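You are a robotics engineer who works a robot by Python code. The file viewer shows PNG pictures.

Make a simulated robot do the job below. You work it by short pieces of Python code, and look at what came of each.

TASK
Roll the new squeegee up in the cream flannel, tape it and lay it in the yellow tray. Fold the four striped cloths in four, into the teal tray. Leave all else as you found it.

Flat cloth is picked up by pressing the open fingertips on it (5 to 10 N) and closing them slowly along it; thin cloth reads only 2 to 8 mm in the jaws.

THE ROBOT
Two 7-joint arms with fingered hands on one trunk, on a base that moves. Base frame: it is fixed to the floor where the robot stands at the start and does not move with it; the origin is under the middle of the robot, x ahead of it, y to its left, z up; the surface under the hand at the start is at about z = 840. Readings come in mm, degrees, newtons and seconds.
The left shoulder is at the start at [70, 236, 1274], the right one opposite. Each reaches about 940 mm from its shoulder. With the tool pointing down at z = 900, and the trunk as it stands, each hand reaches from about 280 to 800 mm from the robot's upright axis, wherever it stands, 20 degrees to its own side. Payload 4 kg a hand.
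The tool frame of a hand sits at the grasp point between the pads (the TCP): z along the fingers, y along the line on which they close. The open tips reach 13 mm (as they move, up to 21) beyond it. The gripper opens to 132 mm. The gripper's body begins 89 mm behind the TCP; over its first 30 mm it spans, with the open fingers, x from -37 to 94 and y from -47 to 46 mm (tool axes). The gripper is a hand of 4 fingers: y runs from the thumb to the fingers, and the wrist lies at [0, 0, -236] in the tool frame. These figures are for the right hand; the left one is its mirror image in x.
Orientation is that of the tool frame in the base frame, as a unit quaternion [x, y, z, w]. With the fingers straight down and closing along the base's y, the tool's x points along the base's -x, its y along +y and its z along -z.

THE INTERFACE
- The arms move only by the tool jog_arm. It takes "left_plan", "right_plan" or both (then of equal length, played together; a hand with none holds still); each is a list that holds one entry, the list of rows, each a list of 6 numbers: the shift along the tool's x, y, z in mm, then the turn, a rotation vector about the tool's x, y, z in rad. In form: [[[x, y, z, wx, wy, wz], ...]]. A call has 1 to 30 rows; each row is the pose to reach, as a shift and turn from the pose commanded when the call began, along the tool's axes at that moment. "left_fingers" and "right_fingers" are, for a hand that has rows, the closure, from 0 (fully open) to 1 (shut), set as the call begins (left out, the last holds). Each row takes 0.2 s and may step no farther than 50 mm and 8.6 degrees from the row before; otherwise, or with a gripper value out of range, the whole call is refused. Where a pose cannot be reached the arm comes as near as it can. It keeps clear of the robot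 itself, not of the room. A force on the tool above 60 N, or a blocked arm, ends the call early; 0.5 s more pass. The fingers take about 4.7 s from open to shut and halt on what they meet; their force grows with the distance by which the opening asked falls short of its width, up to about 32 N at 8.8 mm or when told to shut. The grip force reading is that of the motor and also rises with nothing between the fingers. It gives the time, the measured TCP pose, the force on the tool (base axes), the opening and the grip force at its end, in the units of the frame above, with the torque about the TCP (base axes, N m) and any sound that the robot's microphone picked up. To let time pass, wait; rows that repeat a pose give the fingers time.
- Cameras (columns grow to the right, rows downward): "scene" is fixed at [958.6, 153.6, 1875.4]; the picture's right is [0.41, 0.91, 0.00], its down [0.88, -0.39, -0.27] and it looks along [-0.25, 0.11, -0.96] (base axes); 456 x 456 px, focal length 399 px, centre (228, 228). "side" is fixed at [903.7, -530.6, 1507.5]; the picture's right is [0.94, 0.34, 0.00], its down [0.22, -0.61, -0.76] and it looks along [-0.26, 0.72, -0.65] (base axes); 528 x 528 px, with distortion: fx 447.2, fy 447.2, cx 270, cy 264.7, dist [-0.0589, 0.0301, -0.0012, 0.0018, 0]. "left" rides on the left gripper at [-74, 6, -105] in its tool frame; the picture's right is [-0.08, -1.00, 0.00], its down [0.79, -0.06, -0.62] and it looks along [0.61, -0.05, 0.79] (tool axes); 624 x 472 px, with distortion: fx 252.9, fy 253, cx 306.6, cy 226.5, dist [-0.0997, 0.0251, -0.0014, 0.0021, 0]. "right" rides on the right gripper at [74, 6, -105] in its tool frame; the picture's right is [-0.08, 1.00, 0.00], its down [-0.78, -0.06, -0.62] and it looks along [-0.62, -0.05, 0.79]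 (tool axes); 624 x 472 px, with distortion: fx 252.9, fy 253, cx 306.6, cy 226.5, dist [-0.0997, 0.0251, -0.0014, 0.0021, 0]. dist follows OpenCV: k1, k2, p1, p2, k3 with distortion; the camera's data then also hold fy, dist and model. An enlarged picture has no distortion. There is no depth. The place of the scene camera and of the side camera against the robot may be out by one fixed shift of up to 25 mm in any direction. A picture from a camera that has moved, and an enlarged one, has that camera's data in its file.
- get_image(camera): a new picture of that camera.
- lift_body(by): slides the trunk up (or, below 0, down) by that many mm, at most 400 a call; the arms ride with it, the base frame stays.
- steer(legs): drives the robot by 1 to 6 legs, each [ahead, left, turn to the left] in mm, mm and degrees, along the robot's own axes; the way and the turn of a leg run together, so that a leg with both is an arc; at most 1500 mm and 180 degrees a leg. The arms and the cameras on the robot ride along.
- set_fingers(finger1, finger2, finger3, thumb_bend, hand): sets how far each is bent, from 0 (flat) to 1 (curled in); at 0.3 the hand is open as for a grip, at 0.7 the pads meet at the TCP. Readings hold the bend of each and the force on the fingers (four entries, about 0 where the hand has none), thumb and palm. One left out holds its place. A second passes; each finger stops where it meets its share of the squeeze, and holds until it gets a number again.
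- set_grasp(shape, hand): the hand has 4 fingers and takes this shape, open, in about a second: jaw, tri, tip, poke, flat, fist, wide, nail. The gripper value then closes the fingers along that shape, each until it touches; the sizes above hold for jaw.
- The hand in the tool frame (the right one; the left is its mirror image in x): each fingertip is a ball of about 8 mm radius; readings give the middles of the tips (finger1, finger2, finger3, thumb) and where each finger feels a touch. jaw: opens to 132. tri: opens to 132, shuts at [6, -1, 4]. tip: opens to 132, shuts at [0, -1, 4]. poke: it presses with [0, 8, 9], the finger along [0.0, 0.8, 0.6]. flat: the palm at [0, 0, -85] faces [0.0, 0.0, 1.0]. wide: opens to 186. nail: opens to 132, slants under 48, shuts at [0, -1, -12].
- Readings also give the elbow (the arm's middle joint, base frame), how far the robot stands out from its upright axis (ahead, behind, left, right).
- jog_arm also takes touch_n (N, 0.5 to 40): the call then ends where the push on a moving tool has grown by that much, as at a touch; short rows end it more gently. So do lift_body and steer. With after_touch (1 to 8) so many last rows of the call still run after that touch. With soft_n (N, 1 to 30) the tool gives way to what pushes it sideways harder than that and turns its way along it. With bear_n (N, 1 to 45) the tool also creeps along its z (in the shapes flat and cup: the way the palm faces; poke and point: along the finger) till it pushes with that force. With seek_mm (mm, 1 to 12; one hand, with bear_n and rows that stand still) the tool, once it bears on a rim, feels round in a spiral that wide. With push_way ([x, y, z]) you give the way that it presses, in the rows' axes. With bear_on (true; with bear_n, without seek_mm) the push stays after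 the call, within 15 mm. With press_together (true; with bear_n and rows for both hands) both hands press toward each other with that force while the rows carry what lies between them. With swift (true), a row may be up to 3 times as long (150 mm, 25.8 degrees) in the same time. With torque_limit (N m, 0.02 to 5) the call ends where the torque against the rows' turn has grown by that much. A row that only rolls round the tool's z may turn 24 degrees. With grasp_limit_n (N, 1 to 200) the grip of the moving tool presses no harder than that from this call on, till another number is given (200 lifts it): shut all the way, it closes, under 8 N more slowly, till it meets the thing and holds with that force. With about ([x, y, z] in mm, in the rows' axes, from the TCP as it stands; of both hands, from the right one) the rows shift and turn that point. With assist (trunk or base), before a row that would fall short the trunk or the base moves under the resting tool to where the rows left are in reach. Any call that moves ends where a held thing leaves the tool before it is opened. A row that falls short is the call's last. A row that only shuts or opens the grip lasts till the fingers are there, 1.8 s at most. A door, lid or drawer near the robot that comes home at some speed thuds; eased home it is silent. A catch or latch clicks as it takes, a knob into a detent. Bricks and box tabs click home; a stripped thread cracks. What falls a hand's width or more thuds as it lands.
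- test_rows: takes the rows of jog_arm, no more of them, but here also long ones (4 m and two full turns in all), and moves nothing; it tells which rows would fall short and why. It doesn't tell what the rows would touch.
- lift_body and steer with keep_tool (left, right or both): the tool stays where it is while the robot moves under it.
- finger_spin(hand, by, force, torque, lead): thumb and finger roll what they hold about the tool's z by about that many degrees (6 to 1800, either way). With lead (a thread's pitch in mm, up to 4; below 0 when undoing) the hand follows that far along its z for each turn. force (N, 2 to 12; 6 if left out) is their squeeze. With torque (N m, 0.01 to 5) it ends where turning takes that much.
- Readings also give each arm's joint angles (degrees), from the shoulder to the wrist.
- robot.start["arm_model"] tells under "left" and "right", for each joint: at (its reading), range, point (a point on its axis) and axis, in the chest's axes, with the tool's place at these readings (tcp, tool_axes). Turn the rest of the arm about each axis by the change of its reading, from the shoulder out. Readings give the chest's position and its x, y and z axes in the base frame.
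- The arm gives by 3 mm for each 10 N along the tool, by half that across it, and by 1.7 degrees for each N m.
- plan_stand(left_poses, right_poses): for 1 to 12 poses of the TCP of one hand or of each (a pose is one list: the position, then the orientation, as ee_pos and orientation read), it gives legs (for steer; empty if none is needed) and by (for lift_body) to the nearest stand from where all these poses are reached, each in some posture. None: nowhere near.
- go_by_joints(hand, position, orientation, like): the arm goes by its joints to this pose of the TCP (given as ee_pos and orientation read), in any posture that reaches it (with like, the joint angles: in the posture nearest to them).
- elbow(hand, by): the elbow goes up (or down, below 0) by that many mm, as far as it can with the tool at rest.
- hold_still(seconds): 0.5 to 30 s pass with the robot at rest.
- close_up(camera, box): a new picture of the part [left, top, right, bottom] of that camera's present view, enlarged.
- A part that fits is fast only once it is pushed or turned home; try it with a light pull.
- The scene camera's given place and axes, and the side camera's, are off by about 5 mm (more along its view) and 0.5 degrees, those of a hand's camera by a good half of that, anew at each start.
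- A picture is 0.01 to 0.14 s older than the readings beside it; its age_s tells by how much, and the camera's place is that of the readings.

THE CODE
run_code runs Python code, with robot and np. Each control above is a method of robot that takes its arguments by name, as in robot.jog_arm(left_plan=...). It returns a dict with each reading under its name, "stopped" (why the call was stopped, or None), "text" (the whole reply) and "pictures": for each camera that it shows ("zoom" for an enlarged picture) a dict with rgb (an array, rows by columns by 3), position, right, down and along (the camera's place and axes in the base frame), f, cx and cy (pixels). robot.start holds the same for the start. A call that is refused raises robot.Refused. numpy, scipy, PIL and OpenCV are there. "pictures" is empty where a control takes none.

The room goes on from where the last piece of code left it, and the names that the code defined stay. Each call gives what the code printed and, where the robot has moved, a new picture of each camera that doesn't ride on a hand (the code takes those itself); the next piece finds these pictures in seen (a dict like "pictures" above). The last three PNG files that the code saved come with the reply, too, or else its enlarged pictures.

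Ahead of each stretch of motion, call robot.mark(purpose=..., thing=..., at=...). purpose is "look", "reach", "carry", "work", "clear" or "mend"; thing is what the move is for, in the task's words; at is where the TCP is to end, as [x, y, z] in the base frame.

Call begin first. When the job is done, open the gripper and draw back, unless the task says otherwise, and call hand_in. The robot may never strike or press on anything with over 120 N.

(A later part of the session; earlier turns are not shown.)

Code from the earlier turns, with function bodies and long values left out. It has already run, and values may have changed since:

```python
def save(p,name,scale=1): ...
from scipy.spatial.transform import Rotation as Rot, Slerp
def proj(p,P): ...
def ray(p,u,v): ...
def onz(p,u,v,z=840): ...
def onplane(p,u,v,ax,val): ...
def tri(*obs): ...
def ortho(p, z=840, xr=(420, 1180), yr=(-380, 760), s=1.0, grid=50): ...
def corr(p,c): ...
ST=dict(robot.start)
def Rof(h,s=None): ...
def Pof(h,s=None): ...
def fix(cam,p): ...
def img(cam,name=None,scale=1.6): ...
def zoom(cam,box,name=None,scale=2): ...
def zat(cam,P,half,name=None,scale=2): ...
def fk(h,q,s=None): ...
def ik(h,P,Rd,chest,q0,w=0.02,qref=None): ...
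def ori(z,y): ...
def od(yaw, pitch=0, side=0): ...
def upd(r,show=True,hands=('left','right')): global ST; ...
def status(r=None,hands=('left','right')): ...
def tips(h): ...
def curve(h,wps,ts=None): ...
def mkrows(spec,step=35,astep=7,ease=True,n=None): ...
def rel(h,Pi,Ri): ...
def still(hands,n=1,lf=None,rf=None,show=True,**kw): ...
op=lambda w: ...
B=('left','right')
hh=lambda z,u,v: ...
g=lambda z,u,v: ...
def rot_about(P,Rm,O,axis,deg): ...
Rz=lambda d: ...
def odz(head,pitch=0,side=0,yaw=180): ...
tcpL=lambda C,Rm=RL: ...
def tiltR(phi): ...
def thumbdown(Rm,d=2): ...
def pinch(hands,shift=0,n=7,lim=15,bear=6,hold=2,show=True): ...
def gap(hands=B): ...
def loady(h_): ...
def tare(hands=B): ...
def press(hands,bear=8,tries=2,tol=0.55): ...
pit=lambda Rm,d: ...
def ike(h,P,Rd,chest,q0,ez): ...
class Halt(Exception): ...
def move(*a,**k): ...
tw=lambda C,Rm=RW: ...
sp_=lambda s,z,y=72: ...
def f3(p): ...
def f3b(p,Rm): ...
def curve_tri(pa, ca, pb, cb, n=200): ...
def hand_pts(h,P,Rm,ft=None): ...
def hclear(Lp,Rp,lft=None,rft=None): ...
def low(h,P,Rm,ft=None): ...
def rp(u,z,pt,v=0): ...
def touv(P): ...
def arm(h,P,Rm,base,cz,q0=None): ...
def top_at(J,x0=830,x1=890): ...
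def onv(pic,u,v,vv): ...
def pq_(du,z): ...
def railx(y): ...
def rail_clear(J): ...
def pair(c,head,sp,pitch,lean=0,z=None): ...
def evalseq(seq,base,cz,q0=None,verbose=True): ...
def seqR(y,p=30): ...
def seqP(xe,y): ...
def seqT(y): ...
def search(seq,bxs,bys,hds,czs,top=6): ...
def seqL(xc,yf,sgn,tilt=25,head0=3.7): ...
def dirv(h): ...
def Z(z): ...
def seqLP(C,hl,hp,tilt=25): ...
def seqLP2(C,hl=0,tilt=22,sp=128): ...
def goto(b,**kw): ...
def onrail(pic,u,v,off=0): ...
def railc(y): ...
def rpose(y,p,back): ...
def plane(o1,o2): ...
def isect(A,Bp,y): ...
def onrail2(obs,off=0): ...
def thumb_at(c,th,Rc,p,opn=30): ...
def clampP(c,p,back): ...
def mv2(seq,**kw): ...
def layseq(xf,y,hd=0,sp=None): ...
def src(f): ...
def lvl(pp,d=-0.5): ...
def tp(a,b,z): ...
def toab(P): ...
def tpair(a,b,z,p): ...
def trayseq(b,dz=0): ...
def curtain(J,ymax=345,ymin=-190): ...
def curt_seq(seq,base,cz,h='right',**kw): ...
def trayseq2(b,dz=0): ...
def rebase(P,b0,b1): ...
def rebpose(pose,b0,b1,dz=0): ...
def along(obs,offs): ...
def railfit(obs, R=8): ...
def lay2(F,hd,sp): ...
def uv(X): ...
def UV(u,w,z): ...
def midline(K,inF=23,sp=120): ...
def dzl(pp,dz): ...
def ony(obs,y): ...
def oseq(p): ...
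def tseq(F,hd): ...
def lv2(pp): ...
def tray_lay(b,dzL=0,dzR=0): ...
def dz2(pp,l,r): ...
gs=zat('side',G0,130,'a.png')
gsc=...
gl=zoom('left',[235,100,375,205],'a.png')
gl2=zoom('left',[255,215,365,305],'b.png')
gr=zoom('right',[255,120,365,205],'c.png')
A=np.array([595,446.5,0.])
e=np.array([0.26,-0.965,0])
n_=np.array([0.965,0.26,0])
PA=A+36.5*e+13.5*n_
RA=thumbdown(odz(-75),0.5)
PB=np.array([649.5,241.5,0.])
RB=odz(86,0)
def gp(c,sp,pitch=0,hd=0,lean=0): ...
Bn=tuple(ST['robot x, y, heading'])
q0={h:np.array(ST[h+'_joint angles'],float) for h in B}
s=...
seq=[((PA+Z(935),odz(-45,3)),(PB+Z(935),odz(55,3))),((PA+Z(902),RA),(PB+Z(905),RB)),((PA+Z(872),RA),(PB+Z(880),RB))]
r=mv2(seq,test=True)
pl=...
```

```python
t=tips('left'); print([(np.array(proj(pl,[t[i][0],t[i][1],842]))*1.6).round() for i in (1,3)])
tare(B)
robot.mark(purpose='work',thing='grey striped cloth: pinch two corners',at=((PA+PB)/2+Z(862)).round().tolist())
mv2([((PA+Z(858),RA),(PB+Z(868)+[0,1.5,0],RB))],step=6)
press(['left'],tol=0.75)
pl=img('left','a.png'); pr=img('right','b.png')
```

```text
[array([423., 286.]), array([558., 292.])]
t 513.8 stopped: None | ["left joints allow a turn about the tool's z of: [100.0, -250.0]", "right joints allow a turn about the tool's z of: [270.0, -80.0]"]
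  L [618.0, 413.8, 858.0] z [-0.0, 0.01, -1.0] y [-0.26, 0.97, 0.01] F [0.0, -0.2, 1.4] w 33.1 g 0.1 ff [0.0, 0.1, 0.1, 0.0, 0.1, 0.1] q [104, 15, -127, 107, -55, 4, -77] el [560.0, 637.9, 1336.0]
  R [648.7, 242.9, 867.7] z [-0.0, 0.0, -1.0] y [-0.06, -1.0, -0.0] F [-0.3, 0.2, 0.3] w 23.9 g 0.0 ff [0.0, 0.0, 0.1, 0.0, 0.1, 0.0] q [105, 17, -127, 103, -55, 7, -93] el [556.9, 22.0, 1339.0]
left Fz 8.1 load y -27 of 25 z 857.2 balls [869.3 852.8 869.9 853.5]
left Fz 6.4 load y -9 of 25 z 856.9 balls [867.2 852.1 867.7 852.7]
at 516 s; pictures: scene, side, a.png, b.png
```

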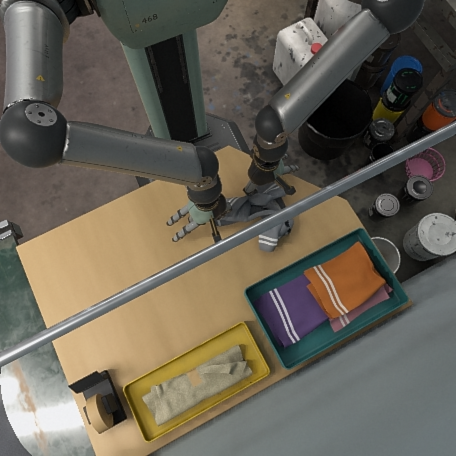

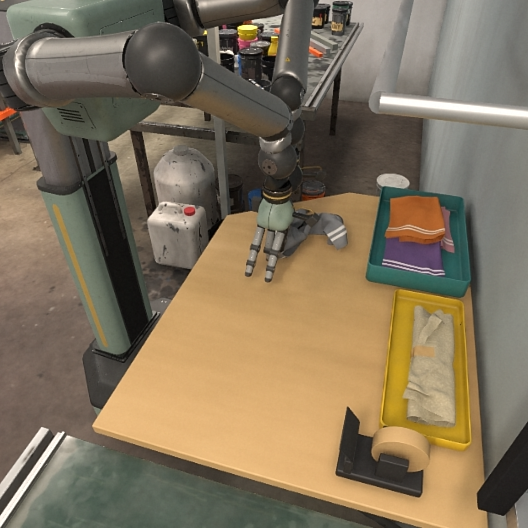

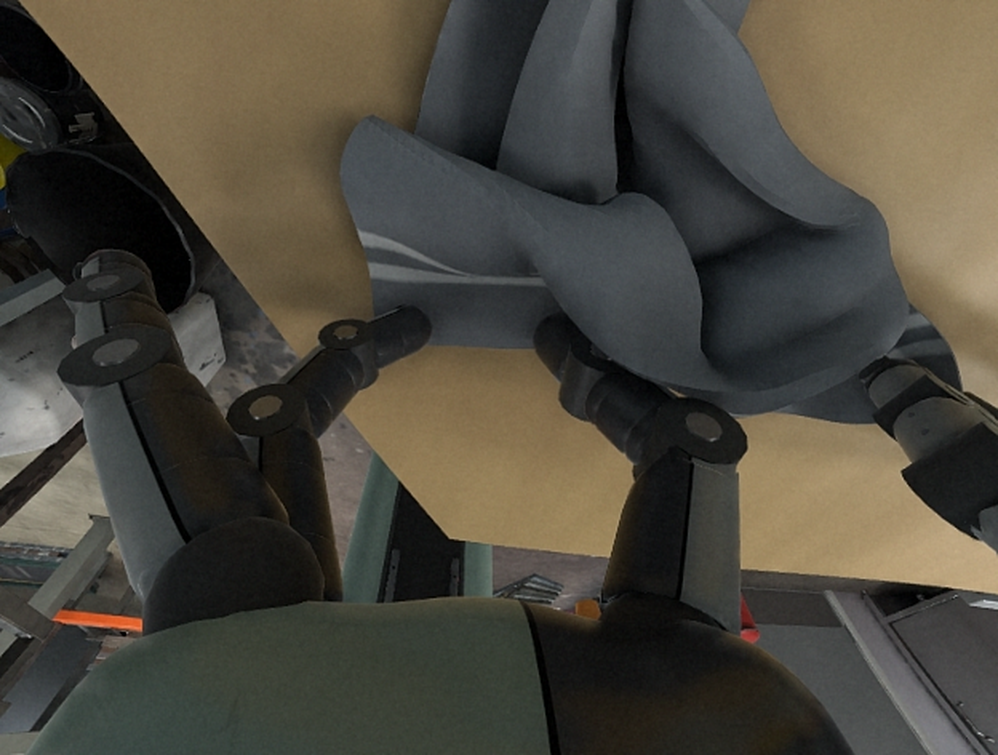

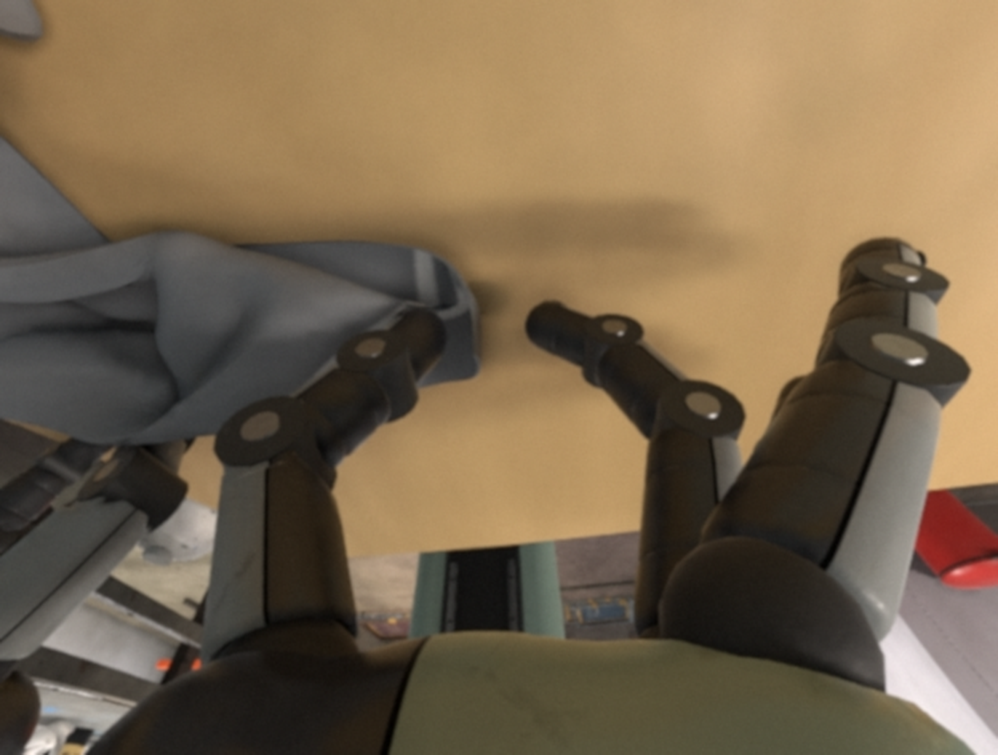

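```python
move(R=[(Pof('right')+[0,2,-0.5],Rof('right'))],n=3,ease=False,hold=3,rf=1,grasp_limit_n=15); gap(['right'])
pinch(['left'],0,bear=8,hold=3)
pl=img('left','a.png'); pr=img('right','b.png')
```

```text
t 518.4 stopped: None | ["right joints allow a turn about the tool's z of: [270.0, -90.0]"]
  R [648.9, 244.2, 867.9] z [0.0, 0.0, -1.0] y [-0.06, -1.0, -0.0] F [-0.1, 0.3, 0.4] w 0.0 g 15.0 ff [0.1, 0.0, 0.0, 0.0, 0.1, 0.1] q [105, 17, -127, 102, -55, 7, -93] el [557.1, 23.2, 1339.1]
right gap 15.4 [[0.4, 6.7, 7.1], [-0.2, -8.5, 4.8]] g 15.0
t 522.7 stopped: None | ["left joints allow a turn about the tool's z of: [100.0, -260.0]"]
  L [617.8, 413.6, 856.7] z [0.01, -0.01, -1.0] y [-0.26, 0.97, -0.01] F [-0.3, -0.7, 8.6] w 1.1 g 15.5 ff [0.1, 0.0, 0.0, 0.0, 0.1, 0.0] q [104, 16, -127, 108, -54, 3, -77] el [559.0, 644.1, 1334.1]
left gap 16.7 [[-0.2, 5.9, 5.3], [0.3, -10.7, 3.7]] g 15.5
at 523 s; pictures: scene, side, a.png, b.png
```

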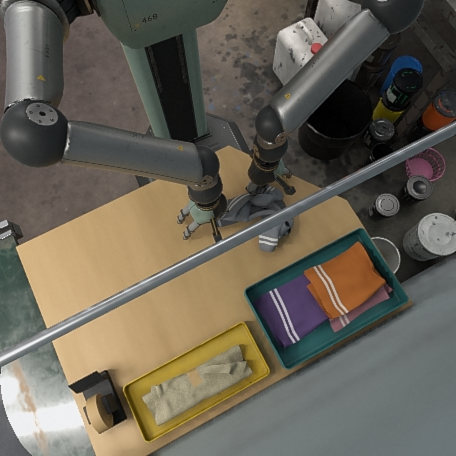

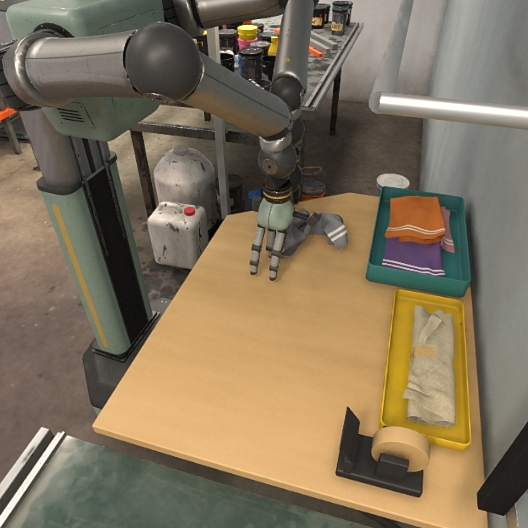

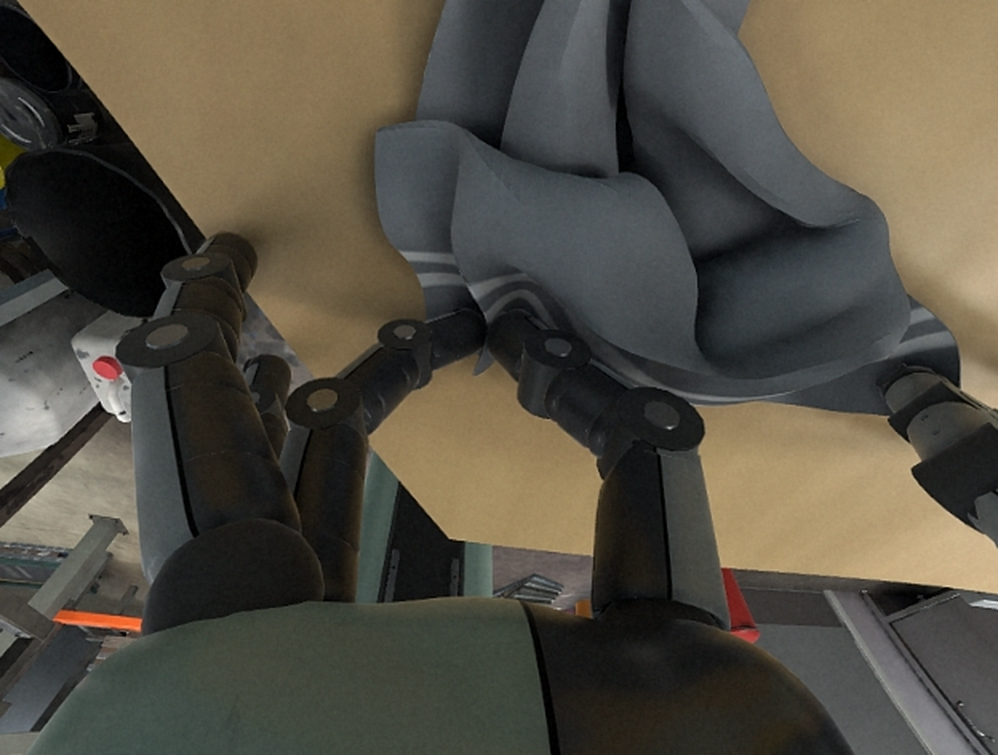

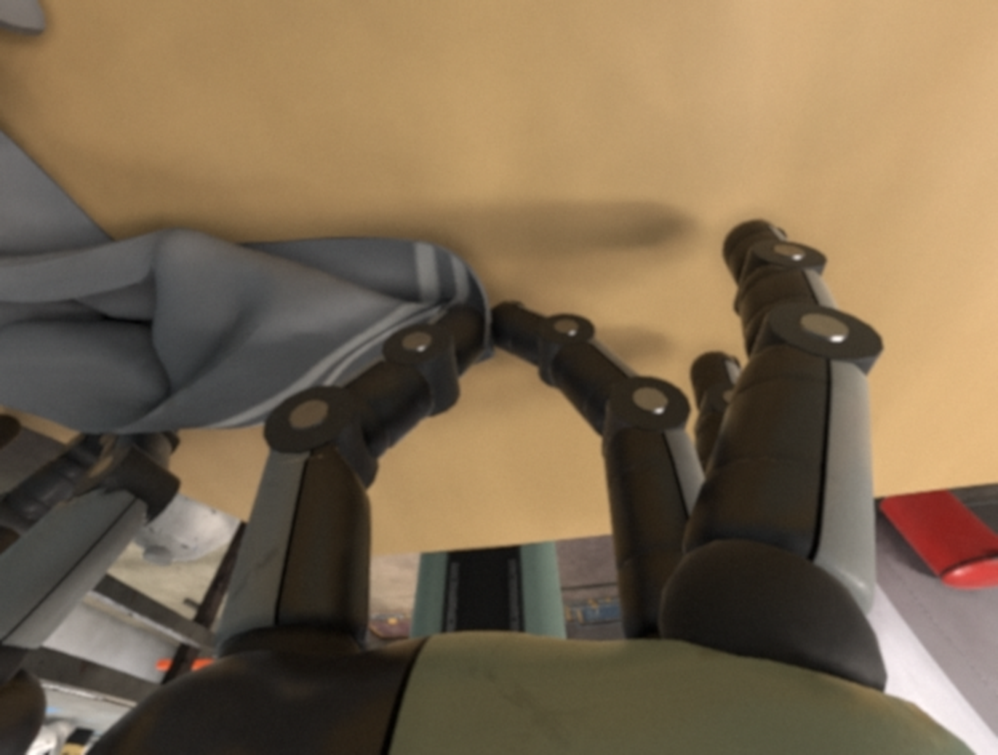

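```python
cur=((Pof('left')+Z(35),Rof('left')),(Pof('right')+Z(25),Rof('right')))
seq=[cur,gp([640,326,970],177,6,6),gp([665,318,1090],180,18,2),gp([675,310,1215],181,30,0)]
r=mv2(seq,step=22,test=True)
if 'every row' in r['text']:
    robot.mark(purpose='work',thing='grey striped cloth: let it hang out from two corners',at=[675,310,1215])
    mv2(seq,step=22); gap()
    z2=zat('side',[675,310,1050],230,'a.png'); pl=img('left','b.png'); pr=img('right','c.png')
```

```text
rows 19 every row is in reach
left fingertips at the last pose, as now bent (base frame): [[690.0, 480.0, 1218.0], [676.0, 406.0, 1207.0], [651.0, 475.0, 1194.0], [677.0, 389.0, 1210.0]]
right fingertips at the last pose, as now bent (base frame): [[689.0, 142.0, 1220.0], [677.0, 214.0, 1209.0], [650.0, 146.0, 1197.0], [677.0, 229.0, 1211.0]]
t 526.9 stopped: None | ["left joints allow a turn about the tool's z of: [100.0, -250.0]", "right joints allow a turn about the tool's z of: [250.0, -90.0]"]
  L [675.1, 400.1, 1211.9] z [0.5, 0.0, -0.87] y [-0.08, 1.0, -0.04] F [-1.0, 0.2, 0.3] w 0.9 g 15.4 ff [0.1, 0.1, 0.0, 0.1, 0.0, 0.0] q [143, 21, -110, 118, -71, 14, -80] el [432.0, 670.0, 1532.0]
  R [674.4, 221.1, 1215.5] z [0.5, -0.0, -0.86] y [-0.08, -1.0, -0.04] F [-0.4, 0.5, 0.3] w 0.0 g 15.4 ff [0.0, 0.1, 0.1, 0.0, 0.0, 0.0] q [146, 29, -112, 122, -71, 14, -84] el [413.9, -43.0, 1525.0]
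left gap 16.7 [[-0.2, 5.9, 5.3], [0.3, -10.7, 3.7]] g 15.4
right gap 15.4 [[0.4, 6.7, 7.1], [-0.2, -8.5, 4.8]] g 15.4
at 529 s; pictures: scene, side, a.png, b.png, c.png
```

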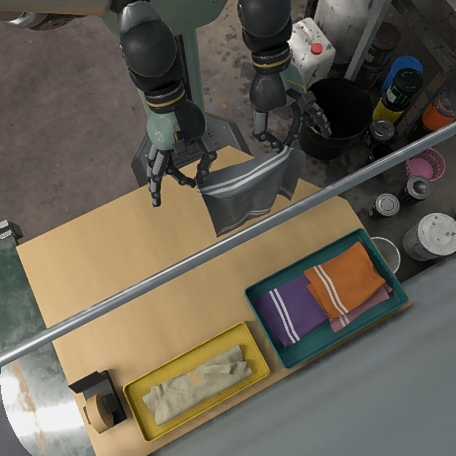

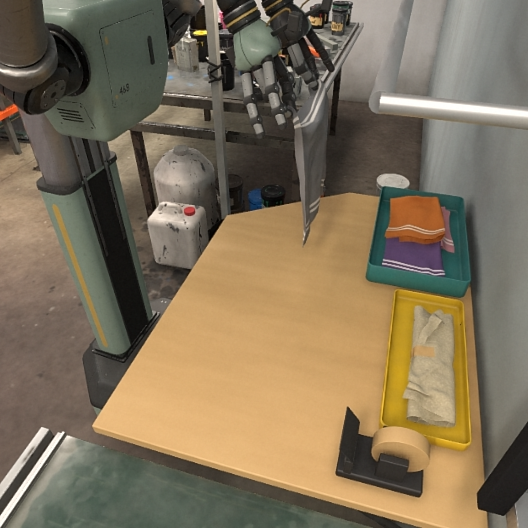

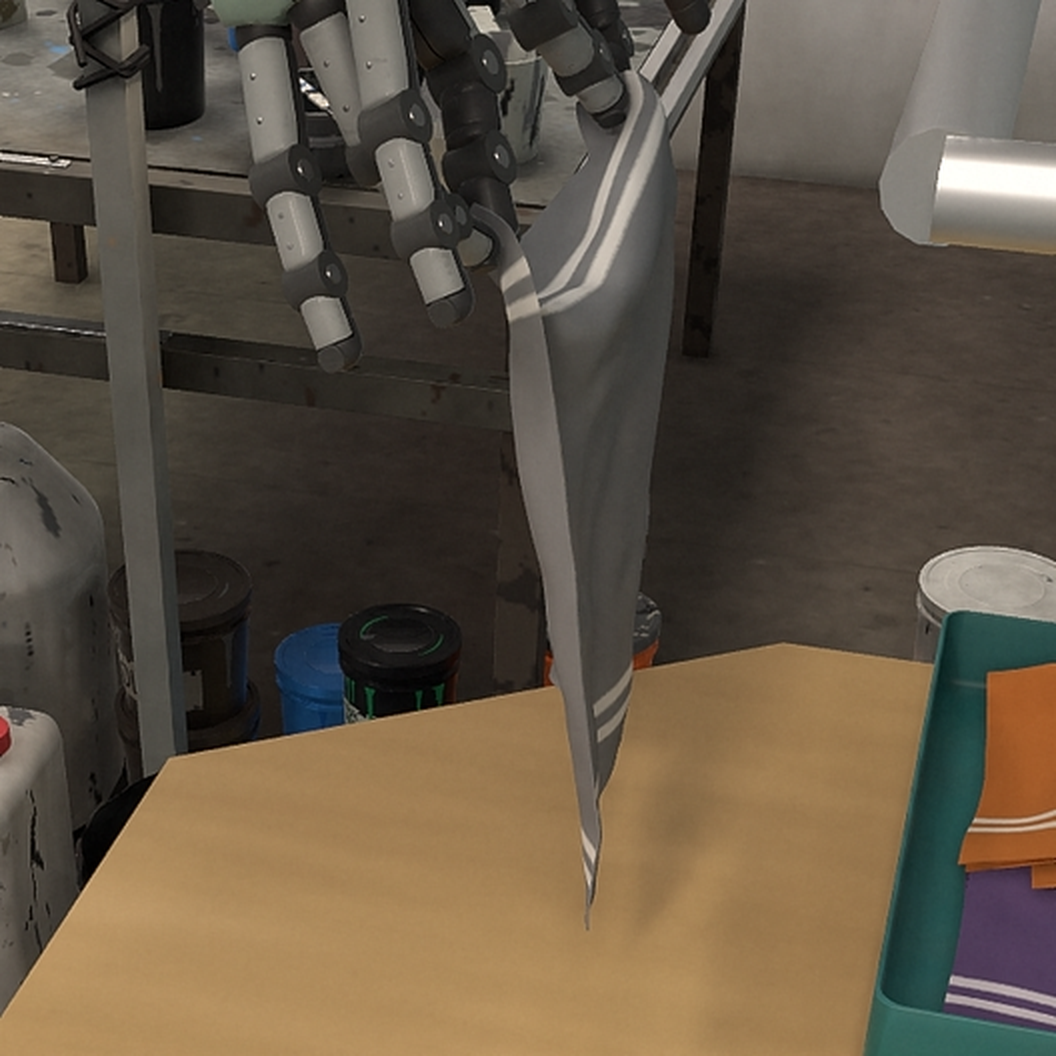

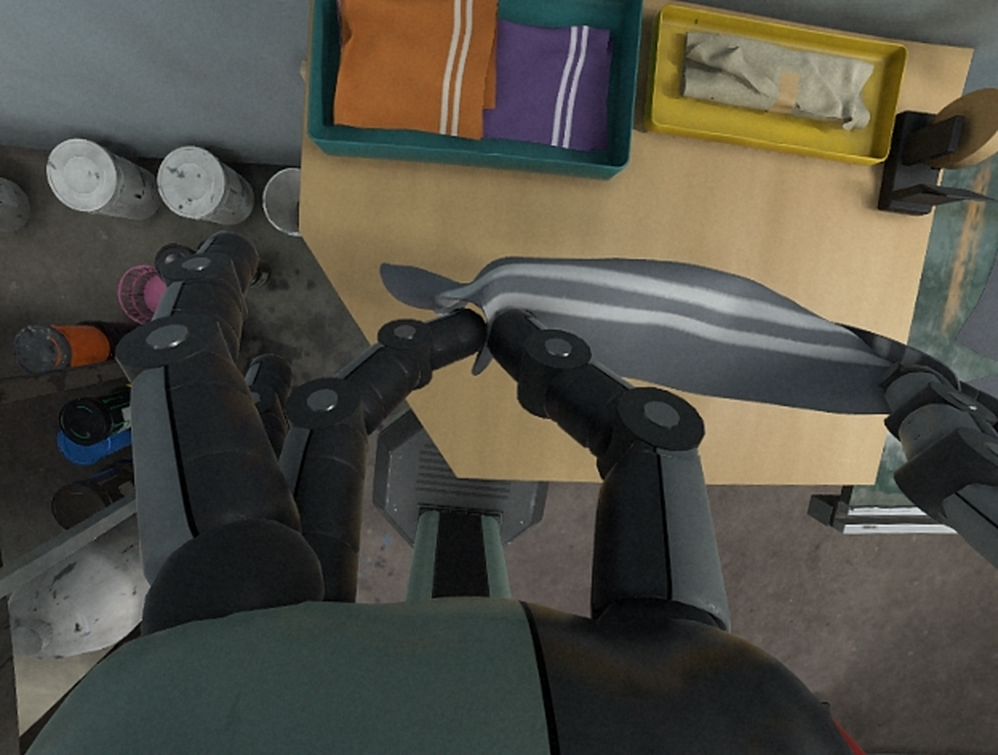

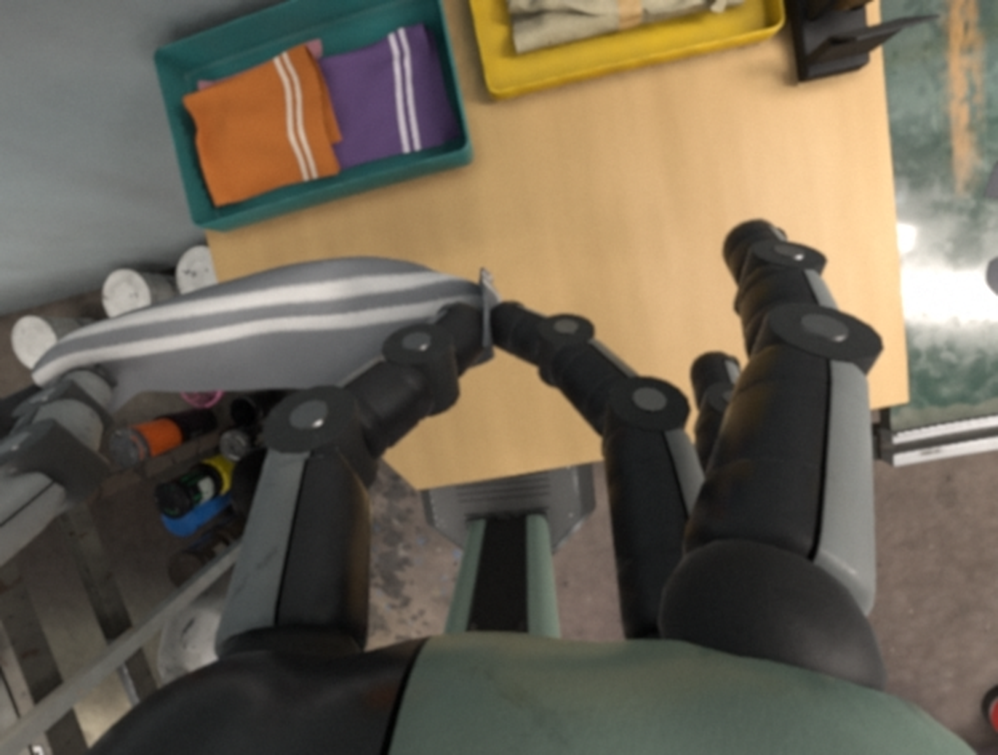

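```python
z1=zat('scene',[680,310,1060],170,'a.png'); z3=zoom('left',[220,140,420,250],'b.png')
```

```text
at 530 s; pictures: a.png, b.png
```

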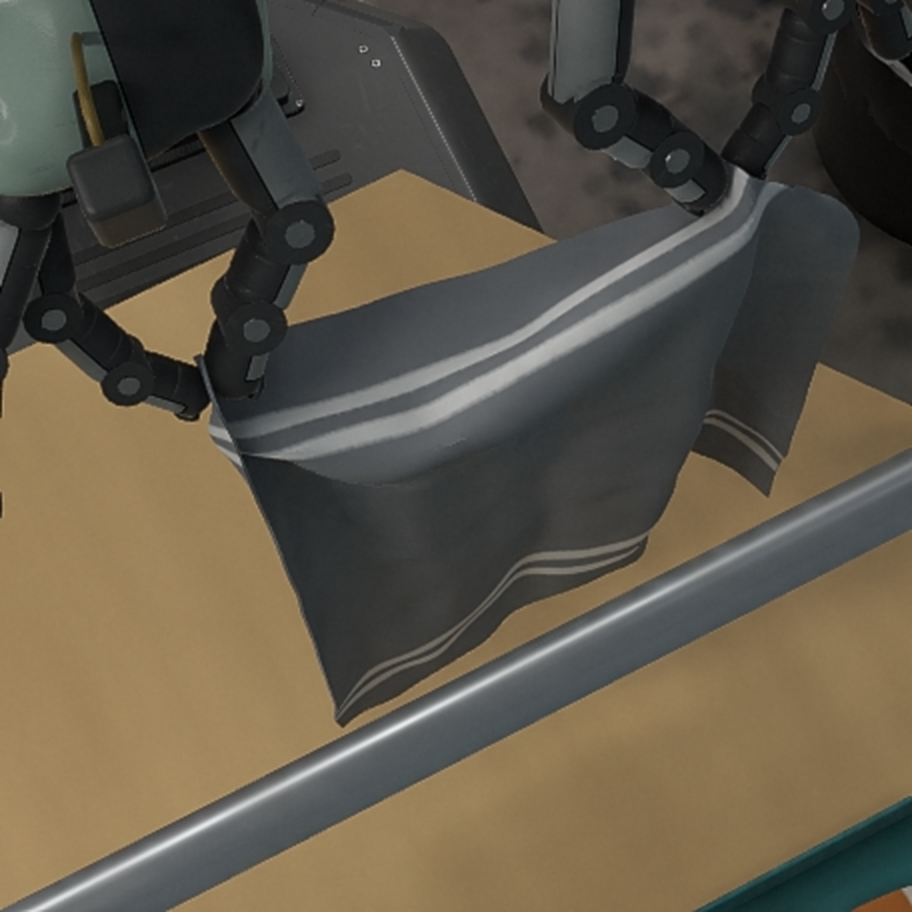

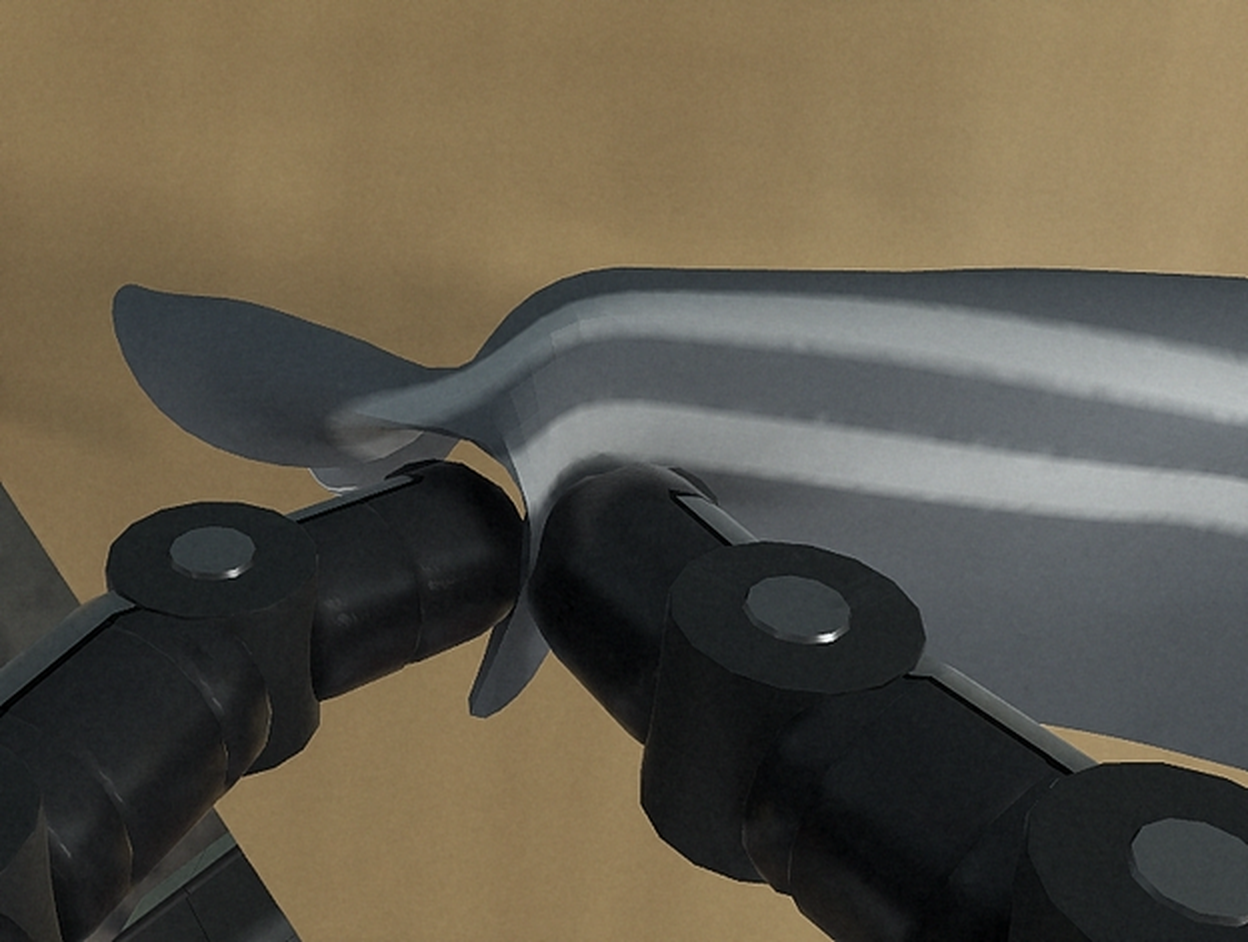

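```python
print('R corner',tri(hh(z1,342,724),hh(z2,588,930)))
print('L corner',tri(hh(z1,770,495),hh(z3,125,287)), 'wave',tri(hh(z1,640,555),hh(z2,618,750)))
print('top mid',tri(hh(z1,480,270),g(pl,760,400)))
YG=290; SG=183
lay=[gp([x,YG,z],SG,p) for x,z,p in ((630,1200,22),(585,1180,18),(615,1160,14),(680,1126,8),(740,1074,4),(800,1012,0))]
r=mv2(lay,step=20,test=True)
```

```text
R corner (array([722.7, 241. , 900.5]), [6.2, 6.2])
L corner (array([705.4, 473.2, 907.7]), [20.2, 20.2]) wave (array([700.1, 392.4, 893.9]), [1.8, 1.8])
top mid (array([ 673. ,  311.1, 1220.7]), [7.6, 7.6])
rows 21 every row is in reach
left fingertips at the last pose, as now bent (base frame): [[816.0, 461.0, 1009.0], [799.0, 388.0, 1007.0], [770.0, 456.0, 1008.0], [801.0, 371.0, 1009.0]]
right fingertips at the last pose, as now bent (base frame): [[816.0, 119.0, 1008.0], [799.0, 191.0, 1005.0], [770.0, 122.0, 1008.0], [800.0, 206.0, 1007.0]]
at 530 s; pictures: scene, side
```

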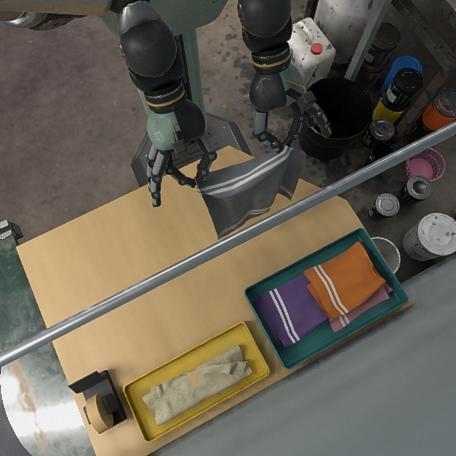

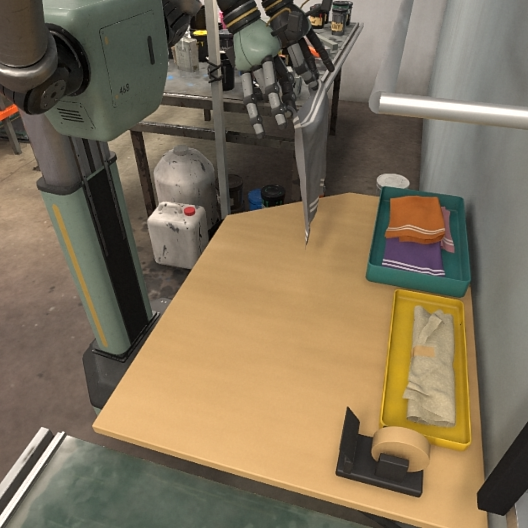

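```python
lay=[gp([x,YG,z],SG,p) for x,z,p in ((630,1200,22),(582,1180,18))]
lay_=[gp([x,YG,z],SG,p) for x,z,p in ((600,1163,16),(640,1146,12),(690,1118,8),(745,1070,4),(798,1012,0))]
robot.mark(purpose='work',thing='grey striped cloth: first fold',at=[798,YG,1012])
mv2(lay,step=14,show=False)
mv2(lay_,step=15); gap()
z1=zat('scene',[720,310,860],190,'a.png'); z2=zat('side',[720,310,900],190,'b.png'); pl=img('left','c.png'); pr=img('right')
```

```text
t 536.9 stopped: None | ["left joints allow a turn about the tool's z of: [70.0, -290.0]", "right joints allow a turn about the tool's z of: [300.0, -60.0]"]
  L [798.7, 380.6, 1013.1] z [0.01, -0.0, -1.0] y [-0.09, 1.0, -0.0] F [-0.6, -0.1, 0.6] w 0.9 g 14.8 ff [0.0, 0.0, 0.0, 0.1, 0.0, 0.1] q [114, 0, -130, 65, -63, 38, -109] el [549.1, 547.1, 1393.9]
  R [798.6, 199.0, 1012.3] z [0.0, 0.0, -1.0] y [-0.08, -1.0, -0.0] F [-0.3, 0.5, 0.0] w 0.0 g 14.9 ff [0.0, 0.1, 0.1, 0.1, 0.0, 0.0] q [114, 12, -128, 71, -66, 33, -117] el [545.9, 50.0, 1393.9]
left gap 16.7 [[-0.2, 5.9, 5.3], [0.3, -10.7, 3.7]] g 14.8
right gap 15.4 [[0.4, 6.7, 7.1], [-0.2, -8.5, 4.8]] g 14.9
at 537 s; pictures: scene, side, a.png, b.png, c.png
```

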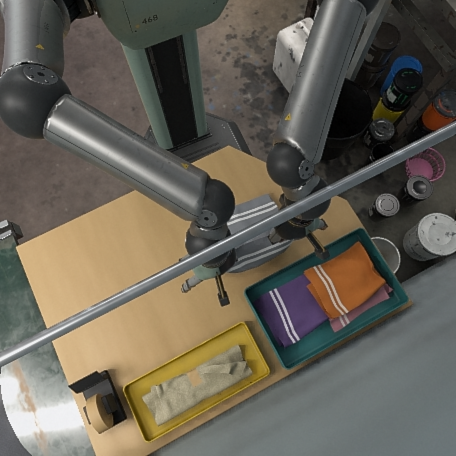

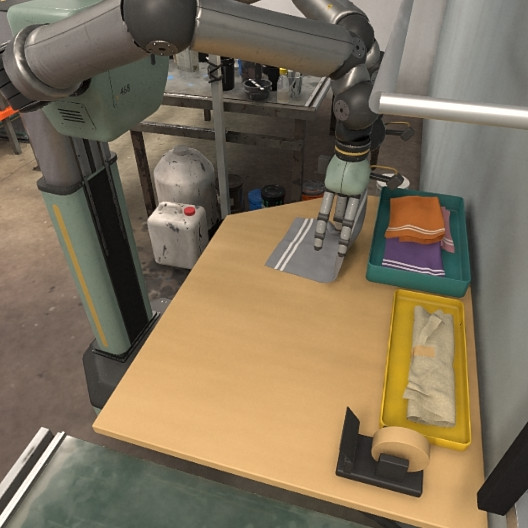

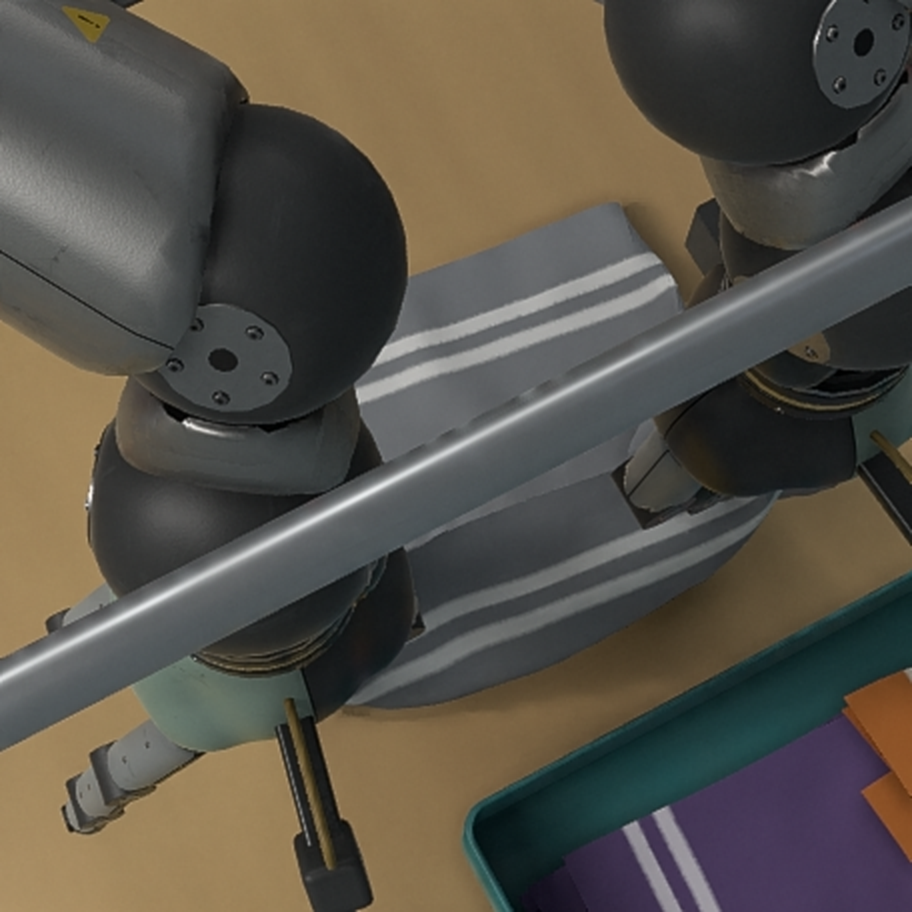

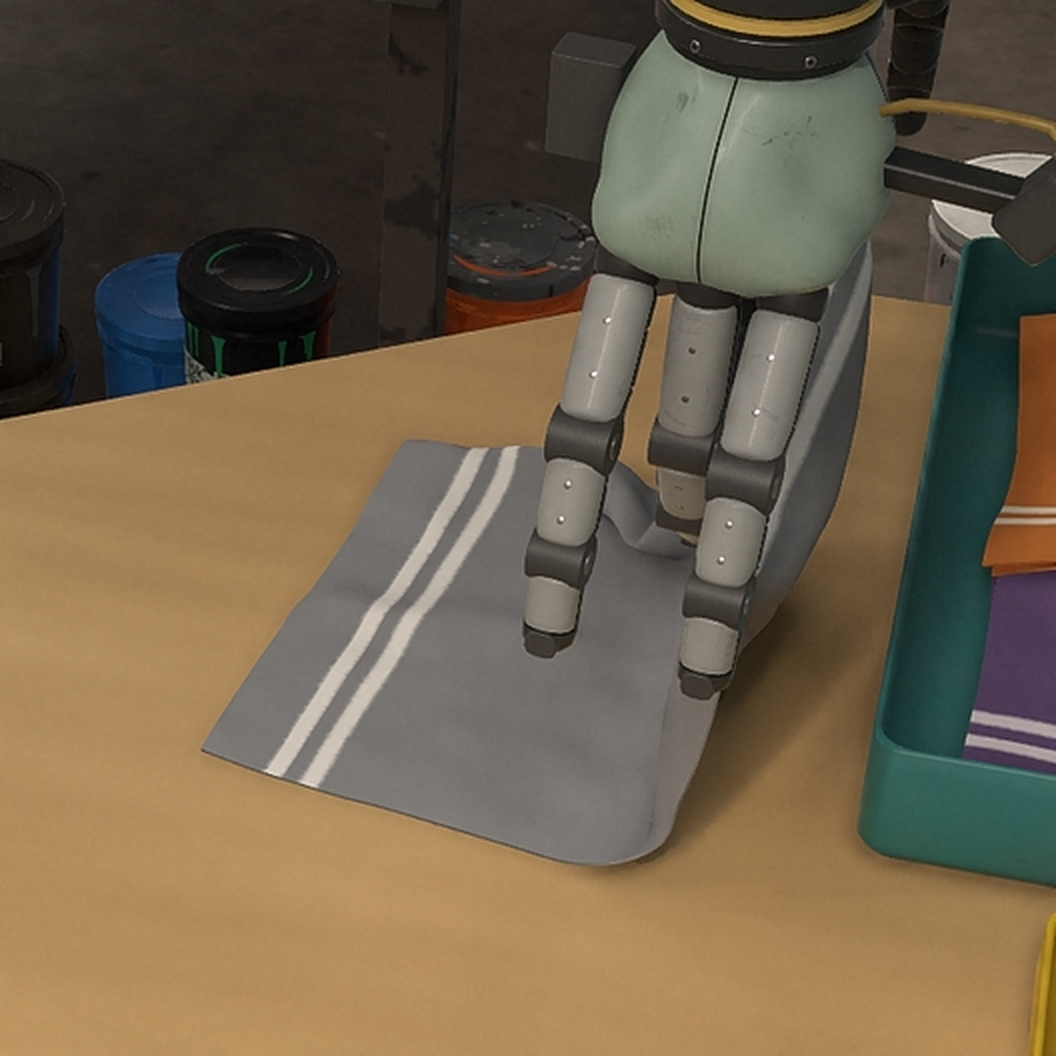

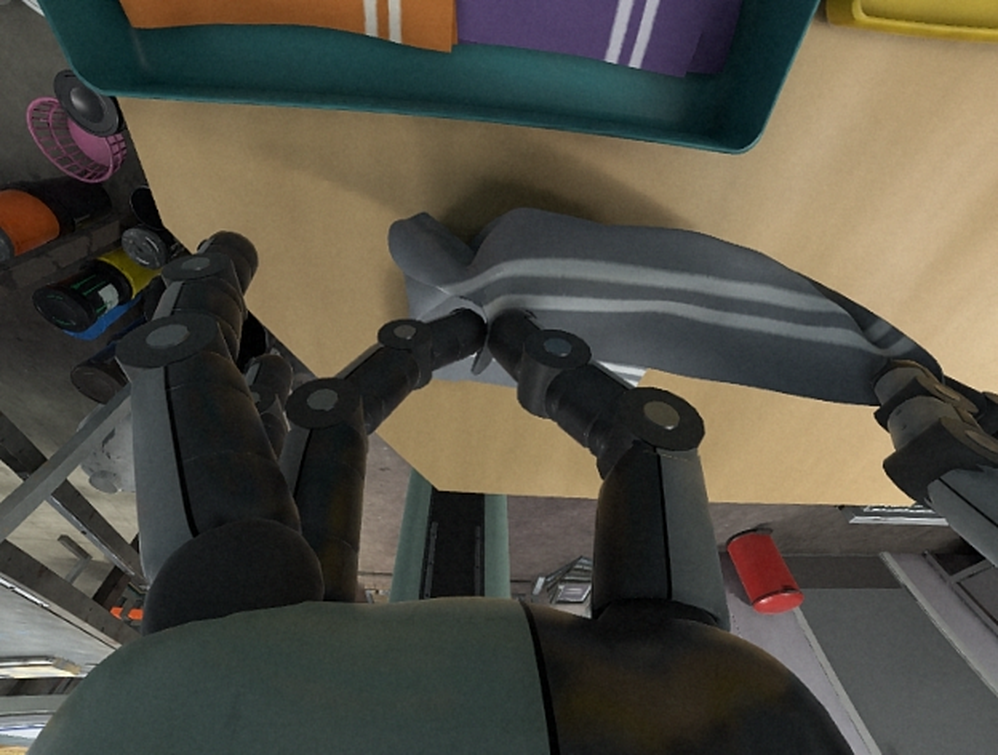

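```python
print('R corner',onz(*hh(z2,202,750),841),'R edge',onz(*hh(z2,560,858),841),'L',tri(hh(z2,410,440),hh(z1,620,203)))
z3=zat('scene',[660,400,850],60,'a.png'); z4=zoom('left',[230,110,420,260],'b.png'); save(pr,'c.png',1.6)
```

```text
R corner [625.6 221.7 841. ] R edge [761.9 209.  841. ] L (array([641.8, 423.1, 849.8]), [0.2, 0.2])
at 537 s; pictures: a.png, b.png, c.png
```

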